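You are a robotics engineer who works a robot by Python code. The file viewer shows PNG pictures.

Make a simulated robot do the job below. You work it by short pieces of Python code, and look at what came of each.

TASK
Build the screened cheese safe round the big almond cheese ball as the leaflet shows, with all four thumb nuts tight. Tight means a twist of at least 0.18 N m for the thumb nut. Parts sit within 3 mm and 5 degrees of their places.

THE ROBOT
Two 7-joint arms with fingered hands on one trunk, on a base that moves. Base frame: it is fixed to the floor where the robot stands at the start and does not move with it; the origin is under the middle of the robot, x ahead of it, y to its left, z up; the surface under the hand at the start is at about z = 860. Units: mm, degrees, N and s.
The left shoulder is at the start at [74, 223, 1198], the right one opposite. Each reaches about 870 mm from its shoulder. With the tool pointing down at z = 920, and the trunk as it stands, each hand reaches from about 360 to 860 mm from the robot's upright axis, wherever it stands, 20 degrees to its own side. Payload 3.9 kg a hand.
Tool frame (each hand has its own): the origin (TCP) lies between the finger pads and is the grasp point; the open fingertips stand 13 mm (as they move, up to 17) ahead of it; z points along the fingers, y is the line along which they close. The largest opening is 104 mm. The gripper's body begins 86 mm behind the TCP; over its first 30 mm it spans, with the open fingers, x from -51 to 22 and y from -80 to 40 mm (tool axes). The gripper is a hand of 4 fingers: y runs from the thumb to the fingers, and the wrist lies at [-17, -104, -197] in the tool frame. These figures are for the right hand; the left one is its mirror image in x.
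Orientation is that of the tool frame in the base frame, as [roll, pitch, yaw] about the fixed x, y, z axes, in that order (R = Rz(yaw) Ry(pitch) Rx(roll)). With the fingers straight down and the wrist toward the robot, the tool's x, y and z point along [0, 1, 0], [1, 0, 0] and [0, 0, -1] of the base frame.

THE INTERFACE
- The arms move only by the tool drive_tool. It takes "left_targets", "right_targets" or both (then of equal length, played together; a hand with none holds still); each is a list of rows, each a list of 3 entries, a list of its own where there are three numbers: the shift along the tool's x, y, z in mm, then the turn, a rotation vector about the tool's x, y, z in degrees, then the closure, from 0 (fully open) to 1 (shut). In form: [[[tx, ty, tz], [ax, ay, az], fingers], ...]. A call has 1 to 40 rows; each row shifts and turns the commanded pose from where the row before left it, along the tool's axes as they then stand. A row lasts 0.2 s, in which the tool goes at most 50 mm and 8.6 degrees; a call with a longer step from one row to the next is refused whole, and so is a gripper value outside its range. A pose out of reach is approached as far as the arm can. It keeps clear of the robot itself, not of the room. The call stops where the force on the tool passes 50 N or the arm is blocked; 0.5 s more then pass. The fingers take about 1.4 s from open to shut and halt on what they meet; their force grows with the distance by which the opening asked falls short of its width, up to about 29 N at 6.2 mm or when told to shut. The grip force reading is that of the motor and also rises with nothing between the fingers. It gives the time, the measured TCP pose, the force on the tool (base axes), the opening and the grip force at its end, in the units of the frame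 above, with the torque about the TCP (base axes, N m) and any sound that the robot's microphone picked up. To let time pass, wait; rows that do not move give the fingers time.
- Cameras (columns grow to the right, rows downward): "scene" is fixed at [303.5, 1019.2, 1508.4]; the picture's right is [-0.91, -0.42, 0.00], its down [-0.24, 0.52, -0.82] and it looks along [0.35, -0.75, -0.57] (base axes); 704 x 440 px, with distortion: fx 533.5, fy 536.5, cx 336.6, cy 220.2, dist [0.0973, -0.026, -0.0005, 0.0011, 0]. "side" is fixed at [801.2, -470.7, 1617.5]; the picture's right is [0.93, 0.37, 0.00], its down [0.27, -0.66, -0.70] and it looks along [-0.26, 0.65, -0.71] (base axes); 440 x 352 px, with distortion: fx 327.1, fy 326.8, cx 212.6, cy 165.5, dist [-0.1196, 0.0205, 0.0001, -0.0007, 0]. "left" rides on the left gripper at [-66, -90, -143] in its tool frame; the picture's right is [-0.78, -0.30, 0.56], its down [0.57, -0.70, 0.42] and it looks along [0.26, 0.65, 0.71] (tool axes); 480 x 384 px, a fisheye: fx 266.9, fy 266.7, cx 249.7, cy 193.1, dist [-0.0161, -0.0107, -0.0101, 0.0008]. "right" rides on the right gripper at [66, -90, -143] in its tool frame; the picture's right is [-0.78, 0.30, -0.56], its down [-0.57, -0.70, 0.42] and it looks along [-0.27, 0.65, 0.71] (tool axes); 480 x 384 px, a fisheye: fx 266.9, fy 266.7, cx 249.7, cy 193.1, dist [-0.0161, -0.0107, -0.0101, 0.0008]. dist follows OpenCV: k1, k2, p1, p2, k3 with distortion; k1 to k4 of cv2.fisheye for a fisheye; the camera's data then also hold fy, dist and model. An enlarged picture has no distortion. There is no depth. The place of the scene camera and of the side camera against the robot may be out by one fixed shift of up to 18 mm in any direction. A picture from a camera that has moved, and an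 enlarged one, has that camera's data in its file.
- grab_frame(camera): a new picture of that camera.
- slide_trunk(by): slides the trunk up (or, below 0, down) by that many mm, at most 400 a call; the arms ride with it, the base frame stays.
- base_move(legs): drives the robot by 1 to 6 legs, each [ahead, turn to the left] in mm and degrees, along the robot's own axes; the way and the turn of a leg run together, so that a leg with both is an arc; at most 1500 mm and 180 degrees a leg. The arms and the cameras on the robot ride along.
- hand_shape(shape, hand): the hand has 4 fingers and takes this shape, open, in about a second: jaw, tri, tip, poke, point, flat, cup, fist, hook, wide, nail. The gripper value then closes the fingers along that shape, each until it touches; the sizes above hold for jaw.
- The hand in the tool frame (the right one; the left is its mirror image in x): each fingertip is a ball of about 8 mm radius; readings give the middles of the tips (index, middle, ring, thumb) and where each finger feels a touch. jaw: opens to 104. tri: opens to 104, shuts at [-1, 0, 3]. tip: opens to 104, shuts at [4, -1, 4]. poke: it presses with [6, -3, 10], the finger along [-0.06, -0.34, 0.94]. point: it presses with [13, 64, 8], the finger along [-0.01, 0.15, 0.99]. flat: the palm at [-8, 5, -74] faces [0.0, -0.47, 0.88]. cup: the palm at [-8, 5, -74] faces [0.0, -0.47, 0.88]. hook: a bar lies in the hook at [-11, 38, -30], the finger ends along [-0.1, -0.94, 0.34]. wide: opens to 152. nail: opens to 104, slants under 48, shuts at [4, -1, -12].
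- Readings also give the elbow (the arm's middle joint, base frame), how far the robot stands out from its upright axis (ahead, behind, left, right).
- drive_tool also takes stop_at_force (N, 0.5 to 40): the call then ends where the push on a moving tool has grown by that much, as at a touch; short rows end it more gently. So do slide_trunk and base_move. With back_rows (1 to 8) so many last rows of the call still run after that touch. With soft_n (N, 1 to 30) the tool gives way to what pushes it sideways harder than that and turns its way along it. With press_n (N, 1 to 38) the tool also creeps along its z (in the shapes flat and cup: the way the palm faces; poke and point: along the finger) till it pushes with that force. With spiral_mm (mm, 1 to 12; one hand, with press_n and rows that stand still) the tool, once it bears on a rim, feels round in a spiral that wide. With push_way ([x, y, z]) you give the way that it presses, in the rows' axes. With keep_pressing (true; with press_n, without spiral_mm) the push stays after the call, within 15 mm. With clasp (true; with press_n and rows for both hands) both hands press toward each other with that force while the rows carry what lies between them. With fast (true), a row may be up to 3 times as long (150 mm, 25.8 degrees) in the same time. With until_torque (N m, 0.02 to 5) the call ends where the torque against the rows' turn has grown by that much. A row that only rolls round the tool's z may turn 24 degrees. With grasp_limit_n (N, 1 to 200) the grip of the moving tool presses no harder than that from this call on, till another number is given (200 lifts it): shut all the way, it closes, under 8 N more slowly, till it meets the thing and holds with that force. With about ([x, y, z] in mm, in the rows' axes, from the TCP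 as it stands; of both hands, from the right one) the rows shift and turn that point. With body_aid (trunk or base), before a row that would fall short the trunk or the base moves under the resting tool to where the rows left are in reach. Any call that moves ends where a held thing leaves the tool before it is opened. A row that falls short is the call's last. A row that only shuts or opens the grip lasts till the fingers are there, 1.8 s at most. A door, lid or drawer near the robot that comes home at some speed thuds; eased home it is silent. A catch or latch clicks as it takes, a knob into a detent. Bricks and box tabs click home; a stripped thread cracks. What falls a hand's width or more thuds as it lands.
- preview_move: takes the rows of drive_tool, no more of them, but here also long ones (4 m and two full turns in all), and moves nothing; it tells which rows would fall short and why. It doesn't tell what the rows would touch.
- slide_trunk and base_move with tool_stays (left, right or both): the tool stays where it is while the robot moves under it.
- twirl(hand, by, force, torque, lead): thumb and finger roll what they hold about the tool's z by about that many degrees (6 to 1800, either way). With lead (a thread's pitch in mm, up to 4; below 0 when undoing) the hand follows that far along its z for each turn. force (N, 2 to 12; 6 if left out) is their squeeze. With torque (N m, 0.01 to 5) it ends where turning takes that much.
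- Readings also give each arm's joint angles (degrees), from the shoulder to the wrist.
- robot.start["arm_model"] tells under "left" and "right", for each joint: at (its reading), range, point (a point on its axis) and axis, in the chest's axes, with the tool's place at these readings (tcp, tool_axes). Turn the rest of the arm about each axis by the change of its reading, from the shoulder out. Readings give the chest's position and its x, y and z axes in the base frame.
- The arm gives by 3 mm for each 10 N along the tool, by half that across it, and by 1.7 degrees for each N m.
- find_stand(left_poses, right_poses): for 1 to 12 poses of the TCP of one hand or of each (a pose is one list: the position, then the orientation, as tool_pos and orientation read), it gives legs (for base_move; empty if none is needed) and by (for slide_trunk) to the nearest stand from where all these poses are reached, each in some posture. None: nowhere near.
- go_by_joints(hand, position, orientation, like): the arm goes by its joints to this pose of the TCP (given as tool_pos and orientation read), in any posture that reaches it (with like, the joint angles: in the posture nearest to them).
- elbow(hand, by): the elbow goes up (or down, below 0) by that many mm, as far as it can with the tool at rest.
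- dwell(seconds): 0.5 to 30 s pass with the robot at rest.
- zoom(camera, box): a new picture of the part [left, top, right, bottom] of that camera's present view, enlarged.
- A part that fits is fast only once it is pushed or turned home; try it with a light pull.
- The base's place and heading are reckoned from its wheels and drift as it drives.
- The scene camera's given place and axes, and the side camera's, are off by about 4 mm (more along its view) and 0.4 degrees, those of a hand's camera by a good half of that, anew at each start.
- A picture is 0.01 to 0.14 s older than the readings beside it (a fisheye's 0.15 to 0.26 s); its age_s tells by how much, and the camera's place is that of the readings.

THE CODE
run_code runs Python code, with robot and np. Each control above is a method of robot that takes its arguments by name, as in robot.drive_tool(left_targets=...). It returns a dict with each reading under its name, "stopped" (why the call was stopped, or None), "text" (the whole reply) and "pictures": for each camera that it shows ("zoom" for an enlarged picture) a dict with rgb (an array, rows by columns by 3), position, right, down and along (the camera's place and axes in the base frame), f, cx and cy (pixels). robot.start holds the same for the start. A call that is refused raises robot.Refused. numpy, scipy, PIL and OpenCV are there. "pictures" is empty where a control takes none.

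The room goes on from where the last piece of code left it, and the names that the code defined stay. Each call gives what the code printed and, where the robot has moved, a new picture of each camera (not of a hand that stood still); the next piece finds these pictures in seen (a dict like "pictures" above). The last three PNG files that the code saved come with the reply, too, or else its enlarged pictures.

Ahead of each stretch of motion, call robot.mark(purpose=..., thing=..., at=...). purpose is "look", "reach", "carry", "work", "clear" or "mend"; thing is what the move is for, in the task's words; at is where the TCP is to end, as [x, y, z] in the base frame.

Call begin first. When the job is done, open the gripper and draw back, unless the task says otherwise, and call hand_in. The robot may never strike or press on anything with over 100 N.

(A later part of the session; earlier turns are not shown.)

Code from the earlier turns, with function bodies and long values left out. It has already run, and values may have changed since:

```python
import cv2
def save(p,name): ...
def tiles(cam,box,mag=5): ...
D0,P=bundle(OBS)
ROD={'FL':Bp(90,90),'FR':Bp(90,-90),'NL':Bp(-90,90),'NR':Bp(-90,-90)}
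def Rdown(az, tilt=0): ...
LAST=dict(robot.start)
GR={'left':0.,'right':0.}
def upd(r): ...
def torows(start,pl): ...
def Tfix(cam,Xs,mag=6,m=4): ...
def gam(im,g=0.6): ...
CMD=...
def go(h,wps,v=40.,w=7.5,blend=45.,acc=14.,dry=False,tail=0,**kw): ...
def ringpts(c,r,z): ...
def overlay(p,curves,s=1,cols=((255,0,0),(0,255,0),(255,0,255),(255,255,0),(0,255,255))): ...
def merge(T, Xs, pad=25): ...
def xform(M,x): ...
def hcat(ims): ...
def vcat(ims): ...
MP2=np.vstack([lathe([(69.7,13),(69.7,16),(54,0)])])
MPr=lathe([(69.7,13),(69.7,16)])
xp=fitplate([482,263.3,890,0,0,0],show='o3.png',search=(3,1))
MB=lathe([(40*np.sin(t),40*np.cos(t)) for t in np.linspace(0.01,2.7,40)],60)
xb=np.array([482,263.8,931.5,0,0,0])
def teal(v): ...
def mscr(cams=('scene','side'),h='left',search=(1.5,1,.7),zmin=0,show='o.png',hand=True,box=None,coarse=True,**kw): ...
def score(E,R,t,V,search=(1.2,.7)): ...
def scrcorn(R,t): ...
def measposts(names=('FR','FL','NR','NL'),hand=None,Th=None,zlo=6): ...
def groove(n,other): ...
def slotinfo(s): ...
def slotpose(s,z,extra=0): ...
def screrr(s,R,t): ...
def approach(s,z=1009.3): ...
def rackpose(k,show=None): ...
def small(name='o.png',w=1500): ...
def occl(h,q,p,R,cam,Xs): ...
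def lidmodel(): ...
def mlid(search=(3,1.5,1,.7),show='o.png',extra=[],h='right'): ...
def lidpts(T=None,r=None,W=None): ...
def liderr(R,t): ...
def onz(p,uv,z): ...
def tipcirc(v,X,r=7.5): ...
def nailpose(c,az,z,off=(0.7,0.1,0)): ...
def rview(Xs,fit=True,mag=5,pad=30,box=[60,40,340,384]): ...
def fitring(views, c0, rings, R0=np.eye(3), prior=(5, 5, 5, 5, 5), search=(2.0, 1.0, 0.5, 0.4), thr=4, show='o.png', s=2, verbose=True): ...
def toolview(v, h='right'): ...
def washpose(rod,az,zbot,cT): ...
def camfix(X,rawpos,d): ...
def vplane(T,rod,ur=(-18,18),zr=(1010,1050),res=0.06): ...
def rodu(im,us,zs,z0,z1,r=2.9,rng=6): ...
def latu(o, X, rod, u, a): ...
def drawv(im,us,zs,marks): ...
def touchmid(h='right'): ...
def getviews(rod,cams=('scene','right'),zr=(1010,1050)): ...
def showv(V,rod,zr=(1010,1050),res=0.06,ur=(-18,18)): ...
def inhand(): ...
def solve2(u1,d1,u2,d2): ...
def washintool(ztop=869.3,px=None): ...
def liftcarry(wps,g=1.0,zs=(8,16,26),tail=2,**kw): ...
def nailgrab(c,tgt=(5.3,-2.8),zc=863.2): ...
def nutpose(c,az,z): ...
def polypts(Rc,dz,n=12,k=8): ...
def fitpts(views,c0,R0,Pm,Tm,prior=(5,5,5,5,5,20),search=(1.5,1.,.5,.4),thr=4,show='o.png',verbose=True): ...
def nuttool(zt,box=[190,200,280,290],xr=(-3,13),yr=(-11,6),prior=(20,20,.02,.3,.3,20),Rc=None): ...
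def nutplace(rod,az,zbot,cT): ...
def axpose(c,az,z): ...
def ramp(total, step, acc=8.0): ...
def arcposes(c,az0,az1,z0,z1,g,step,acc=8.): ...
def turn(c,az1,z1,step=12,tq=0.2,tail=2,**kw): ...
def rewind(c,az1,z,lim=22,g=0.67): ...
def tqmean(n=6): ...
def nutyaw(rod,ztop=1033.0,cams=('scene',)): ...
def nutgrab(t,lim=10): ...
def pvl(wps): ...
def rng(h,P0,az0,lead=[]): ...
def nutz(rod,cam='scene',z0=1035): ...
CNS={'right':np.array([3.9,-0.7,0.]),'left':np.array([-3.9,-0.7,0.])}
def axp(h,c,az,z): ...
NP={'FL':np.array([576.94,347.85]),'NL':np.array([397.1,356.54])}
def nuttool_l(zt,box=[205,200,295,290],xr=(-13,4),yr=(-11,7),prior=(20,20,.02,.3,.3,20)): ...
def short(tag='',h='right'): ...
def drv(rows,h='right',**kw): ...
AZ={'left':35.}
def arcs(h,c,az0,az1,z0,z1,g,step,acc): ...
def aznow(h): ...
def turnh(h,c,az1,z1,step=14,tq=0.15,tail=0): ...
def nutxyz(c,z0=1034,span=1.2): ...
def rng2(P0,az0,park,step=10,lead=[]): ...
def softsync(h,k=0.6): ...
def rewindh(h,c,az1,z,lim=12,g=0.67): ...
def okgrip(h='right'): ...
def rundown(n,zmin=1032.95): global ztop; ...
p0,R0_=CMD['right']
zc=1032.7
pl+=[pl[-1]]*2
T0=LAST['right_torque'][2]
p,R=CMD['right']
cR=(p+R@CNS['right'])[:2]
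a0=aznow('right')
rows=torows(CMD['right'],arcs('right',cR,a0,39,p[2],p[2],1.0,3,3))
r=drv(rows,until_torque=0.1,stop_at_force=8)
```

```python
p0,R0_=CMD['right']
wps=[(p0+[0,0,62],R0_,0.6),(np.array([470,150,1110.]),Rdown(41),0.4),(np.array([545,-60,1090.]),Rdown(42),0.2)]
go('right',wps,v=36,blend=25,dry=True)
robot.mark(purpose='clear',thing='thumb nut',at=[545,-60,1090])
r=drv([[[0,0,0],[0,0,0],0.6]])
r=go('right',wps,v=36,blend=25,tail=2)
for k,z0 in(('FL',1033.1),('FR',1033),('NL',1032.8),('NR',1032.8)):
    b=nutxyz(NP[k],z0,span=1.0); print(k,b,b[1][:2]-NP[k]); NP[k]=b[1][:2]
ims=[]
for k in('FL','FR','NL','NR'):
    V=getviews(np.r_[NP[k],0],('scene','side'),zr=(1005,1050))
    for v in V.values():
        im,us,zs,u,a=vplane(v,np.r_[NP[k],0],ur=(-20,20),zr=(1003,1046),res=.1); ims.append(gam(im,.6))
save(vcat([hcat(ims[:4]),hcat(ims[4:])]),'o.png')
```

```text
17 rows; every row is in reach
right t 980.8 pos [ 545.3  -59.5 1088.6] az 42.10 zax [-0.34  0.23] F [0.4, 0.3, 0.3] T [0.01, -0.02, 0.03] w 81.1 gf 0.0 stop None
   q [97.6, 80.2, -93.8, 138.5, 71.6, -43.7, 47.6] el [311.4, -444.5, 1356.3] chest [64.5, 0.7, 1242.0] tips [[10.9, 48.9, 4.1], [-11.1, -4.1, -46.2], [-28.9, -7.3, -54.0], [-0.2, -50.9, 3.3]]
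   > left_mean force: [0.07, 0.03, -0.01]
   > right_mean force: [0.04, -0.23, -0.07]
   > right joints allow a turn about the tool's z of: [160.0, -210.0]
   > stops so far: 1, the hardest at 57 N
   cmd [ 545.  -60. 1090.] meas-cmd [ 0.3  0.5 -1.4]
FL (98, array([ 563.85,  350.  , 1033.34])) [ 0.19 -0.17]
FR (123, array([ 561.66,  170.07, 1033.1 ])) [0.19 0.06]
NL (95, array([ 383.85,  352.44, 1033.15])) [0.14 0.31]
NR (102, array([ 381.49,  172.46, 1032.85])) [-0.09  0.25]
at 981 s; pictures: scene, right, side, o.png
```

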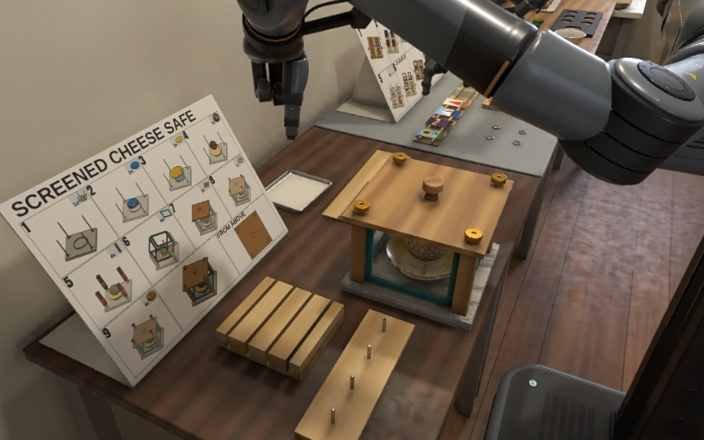

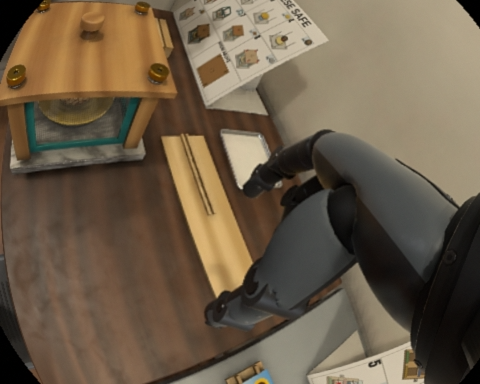

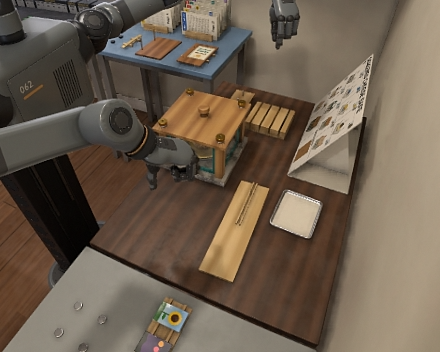

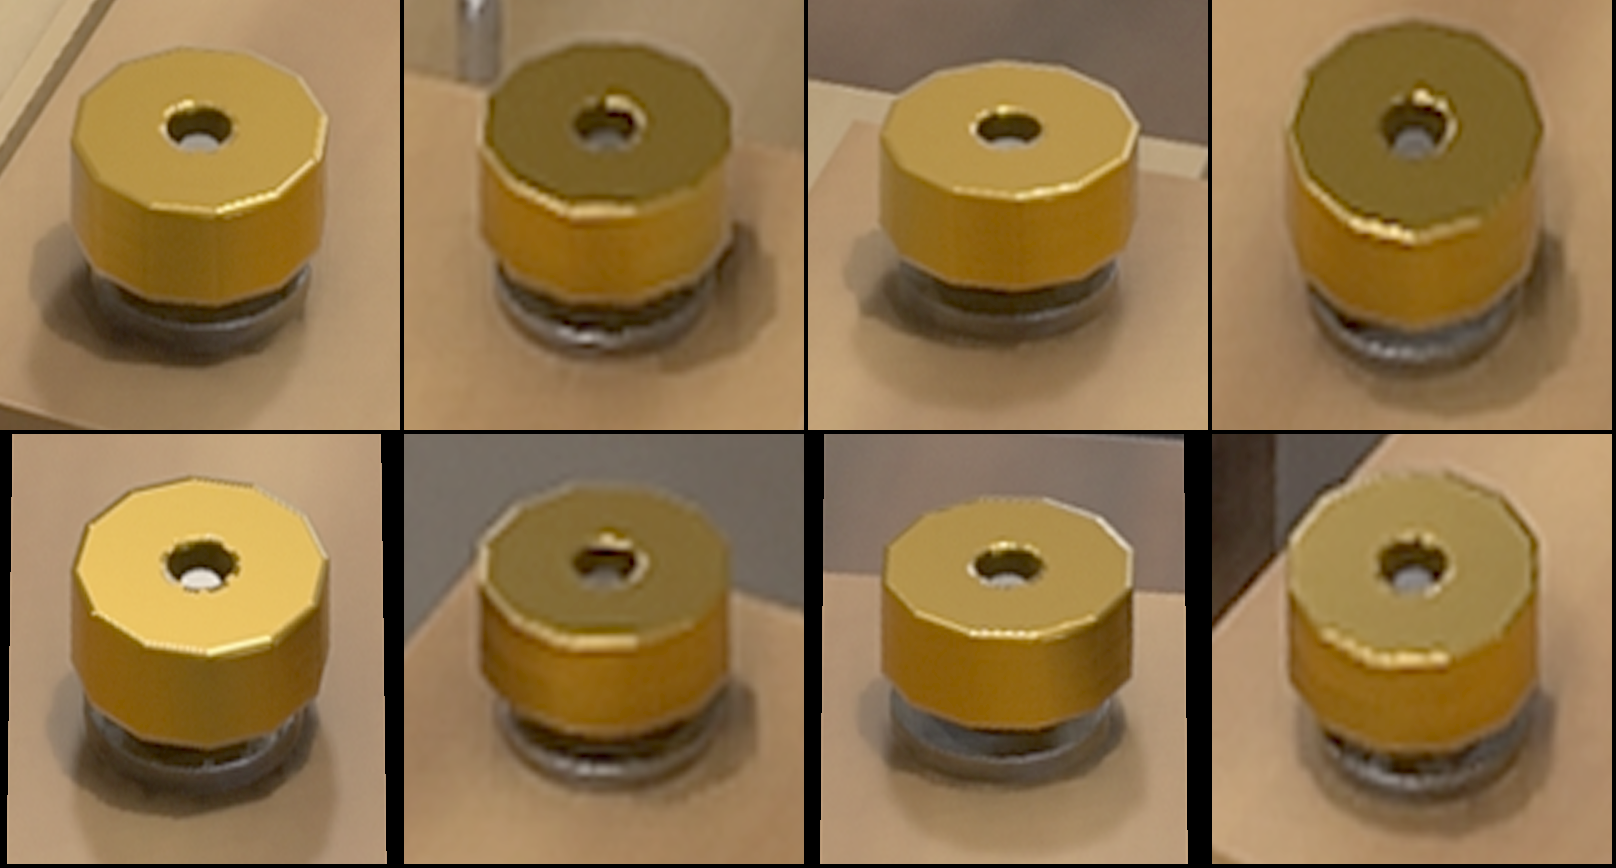

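```python
print({k:(np.round(v,1).tolist() if hasattr(v,'__len__') and np.size(v)<8 else '...') for k,v in P.items()} if isinstance(P,dict) else P)
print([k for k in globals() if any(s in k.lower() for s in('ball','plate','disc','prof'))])
C=np.mean([NP[k] for k in NP],0); print(C)
Xs=[np.r_[C,z]+[a,b,0] for a in(-125,125) for b in(-125,125) for z in(860,1055)]
vs_=merge(Tfix('scene',Xs,mag=4),Xs,2); vd_=merge(Tfix('side',Xs,mag=4),Xs,2)
save(hcat([gam(vs_['rgb'],.6),cv2.resize(gam(vd_['rgb'],.6),None,fx=1.8,fy=1.8,interpolation=cv2.INTER_CUBIC)]),'o.png'); small('o.png',1900)
T=tiles('right',[0,40,170,185],4); vr_=merge(T,[np.r_[C,z]+[a,b,0] for a in(-110,110) for b in(-115,0) for z in(860,1030)],2); save(gam(vr_['rgb'],.55),'o2.png')
```

```text
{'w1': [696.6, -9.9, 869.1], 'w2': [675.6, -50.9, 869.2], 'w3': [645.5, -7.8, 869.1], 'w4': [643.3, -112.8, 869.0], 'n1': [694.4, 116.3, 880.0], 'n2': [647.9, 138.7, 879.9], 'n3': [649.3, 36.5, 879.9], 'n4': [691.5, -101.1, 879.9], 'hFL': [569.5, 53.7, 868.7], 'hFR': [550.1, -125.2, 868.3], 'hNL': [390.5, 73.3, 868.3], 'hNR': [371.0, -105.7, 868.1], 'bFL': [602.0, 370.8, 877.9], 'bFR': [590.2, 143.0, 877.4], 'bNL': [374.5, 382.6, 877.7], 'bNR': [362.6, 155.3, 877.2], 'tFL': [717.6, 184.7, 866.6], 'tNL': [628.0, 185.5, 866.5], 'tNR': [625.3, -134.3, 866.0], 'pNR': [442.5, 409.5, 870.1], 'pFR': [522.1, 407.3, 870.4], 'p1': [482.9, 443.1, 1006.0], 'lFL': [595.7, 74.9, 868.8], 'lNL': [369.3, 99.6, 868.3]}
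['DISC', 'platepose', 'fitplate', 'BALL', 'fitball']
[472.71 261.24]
at 981 s; pictures: o.png, o2.png
```

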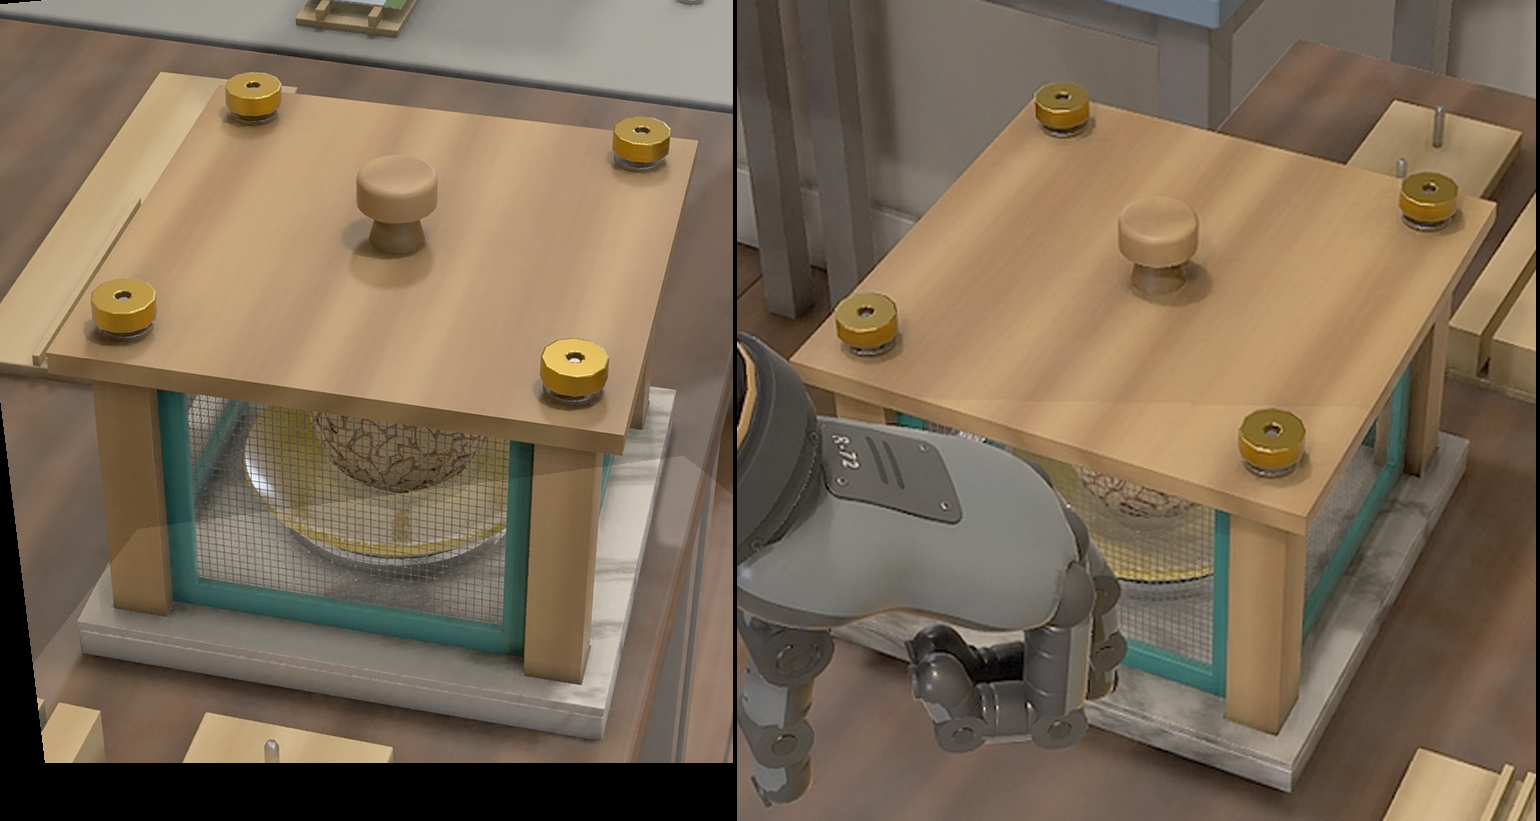

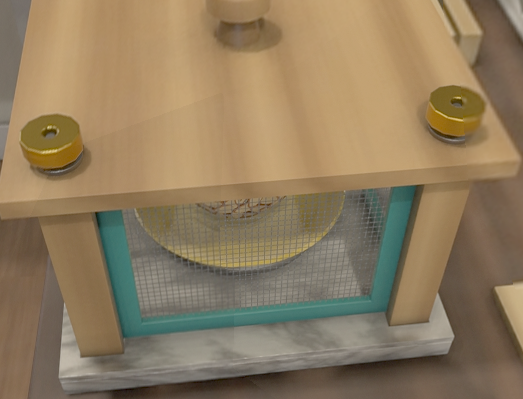

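```python
import linecache
for M in(MPr,MP2,MB):
    M=np.array(M); print(M.shape,np.hypot(M[:,0],M[:,1]).max(),M[:,2].min(),M[:,2].max())
print('xp',xp,'xb',xb)
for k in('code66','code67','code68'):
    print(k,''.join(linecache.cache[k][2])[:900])
```

```text
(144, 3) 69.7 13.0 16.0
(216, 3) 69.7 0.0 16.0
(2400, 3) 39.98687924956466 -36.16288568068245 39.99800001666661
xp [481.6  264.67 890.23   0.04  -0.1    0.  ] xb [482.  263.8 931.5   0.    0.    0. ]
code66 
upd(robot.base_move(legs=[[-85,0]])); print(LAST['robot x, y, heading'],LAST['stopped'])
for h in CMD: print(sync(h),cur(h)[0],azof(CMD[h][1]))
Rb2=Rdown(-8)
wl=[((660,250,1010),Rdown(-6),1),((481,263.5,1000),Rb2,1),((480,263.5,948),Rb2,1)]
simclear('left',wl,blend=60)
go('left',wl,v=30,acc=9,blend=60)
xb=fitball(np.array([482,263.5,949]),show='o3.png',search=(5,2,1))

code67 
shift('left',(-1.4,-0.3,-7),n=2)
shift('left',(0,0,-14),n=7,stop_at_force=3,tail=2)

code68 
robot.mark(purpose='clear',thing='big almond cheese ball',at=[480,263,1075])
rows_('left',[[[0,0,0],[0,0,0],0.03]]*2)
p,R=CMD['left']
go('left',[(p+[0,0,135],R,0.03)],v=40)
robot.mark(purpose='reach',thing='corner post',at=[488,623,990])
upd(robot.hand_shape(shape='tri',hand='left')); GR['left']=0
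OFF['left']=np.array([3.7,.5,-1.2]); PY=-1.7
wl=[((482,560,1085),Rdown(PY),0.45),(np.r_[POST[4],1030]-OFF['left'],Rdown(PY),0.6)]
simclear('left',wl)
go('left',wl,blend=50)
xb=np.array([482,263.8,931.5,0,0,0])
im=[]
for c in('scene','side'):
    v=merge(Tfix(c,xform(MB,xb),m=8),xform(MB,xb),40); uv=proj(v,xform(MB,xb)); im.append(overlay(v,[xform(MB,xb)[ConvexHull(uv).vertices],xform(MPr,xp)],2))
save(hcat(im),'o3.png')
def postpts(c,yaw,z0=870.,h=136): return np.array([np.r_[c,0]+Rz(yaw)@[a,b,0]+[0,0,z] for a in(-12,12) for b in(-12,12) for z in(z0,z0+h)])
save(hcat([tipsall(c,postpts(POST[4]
at 981 s; pictures: none, as the robot has not moved
```

```python
C0=np.mean([ROD[k][:2] for k in NP],0)+[0.2,0]; print('old centre',C0,'new',C,'plate rel',xp[:2]-C0,'ball rel',xb[:2]-C0)
dC=C-C0
xp2=xp+np.r_[dC,0,0,0,0]; xb2=xb+np.r_[dC,0,0,0,0]
ims=[]
for cam,s in(('scene',2),('side',3)):
    v=merge(Tfix(cam,xform(MP2,xp2),m=10),xform(MP2,xp2),50); v['rgb']=gam(v['rgb'],.6)
    o=v['position']; ims.append(overlay(v,[ringpts(xp2,69.7,906.2),ringpts(xp2,69.7,903.2)]+tipcirc(v,[xb2[:3]],40),s))
save(hcat(ims),'o.png'); print([i.shape for i in ims]); small('o.png',2000)
```

```text
old centre [482.25 262.9 ] new [472.71 261.24] plate rel [-0.65  1.77] ball rel [-0.25  0.9 ]
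[(782, 1124, 3), (819, 1062, 3)]
at 981 s; pictures: o.png
```

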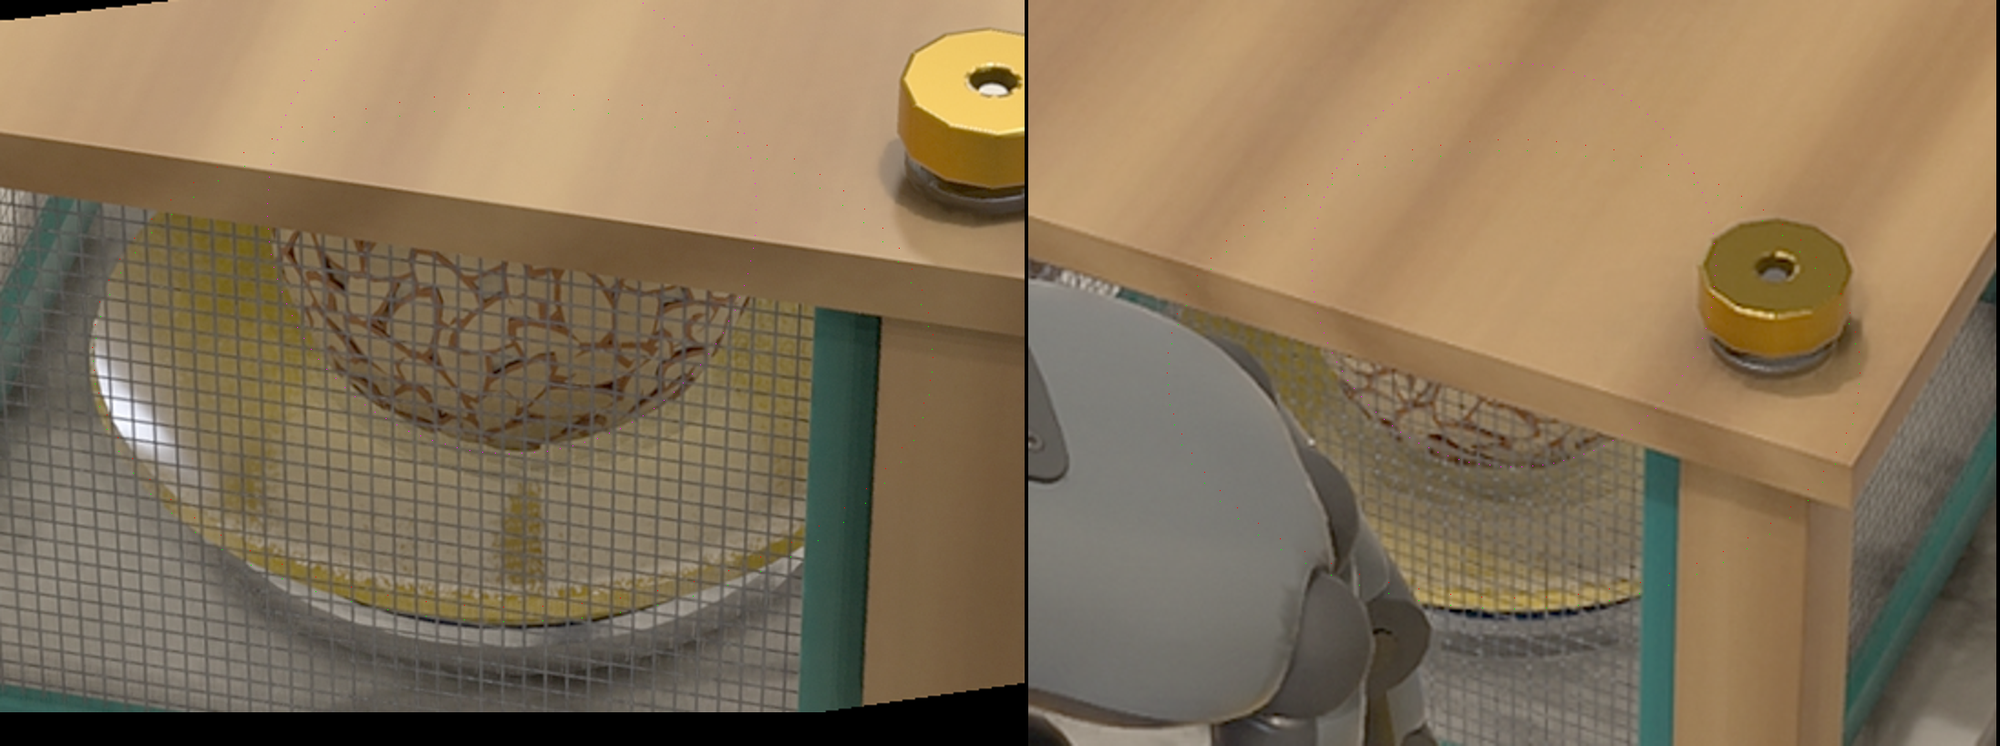

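```python
robot.mark(purpose='clear',thing='screened cheese safe',at=[545,-60,1090])
r=upd(robot.drive_tool(left_targets=[[[0,0,0],[0,0,0],0.0]],right_targets=[[[0,0,0],[0,0,0],0.0]]))
print(r['left_gripper_width'],r['right_gripper_width'],r['left_force'],r['right_force'],r['stopped'],r['stops so far'])
```

```text
99.1 97.2 [-0.4, 0.0, 0.1] [1.1, 0.2, -0.6] None 1, the hardest at 57 N
at 986 s; pictures: scene, right, left, side
```

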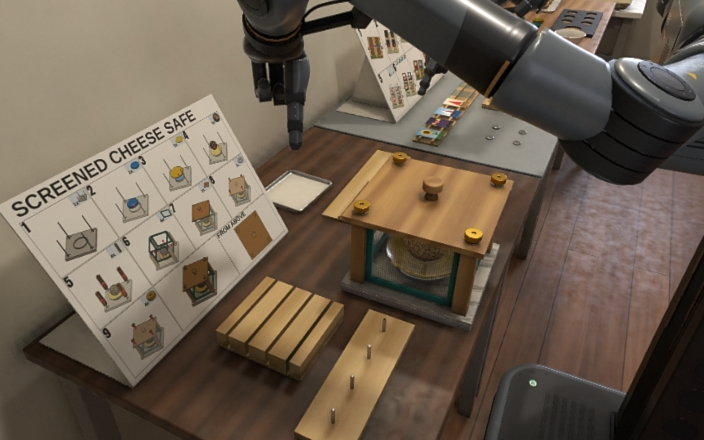

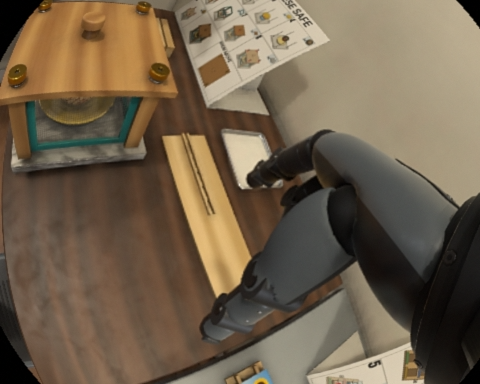

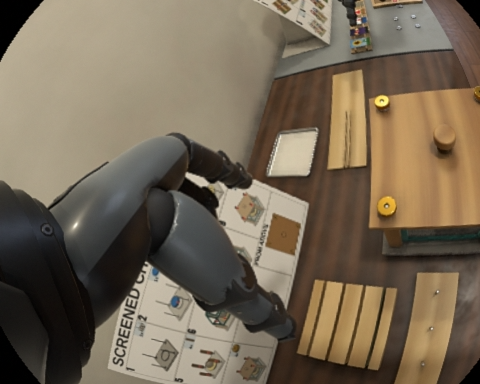

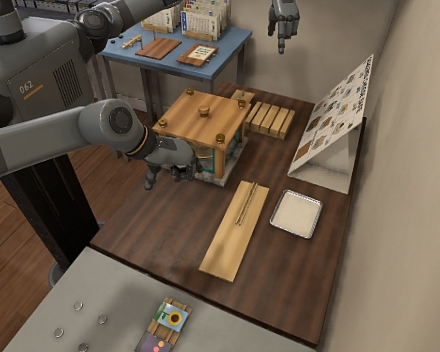

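Request:
hand_in()

```text
Handed in.
```

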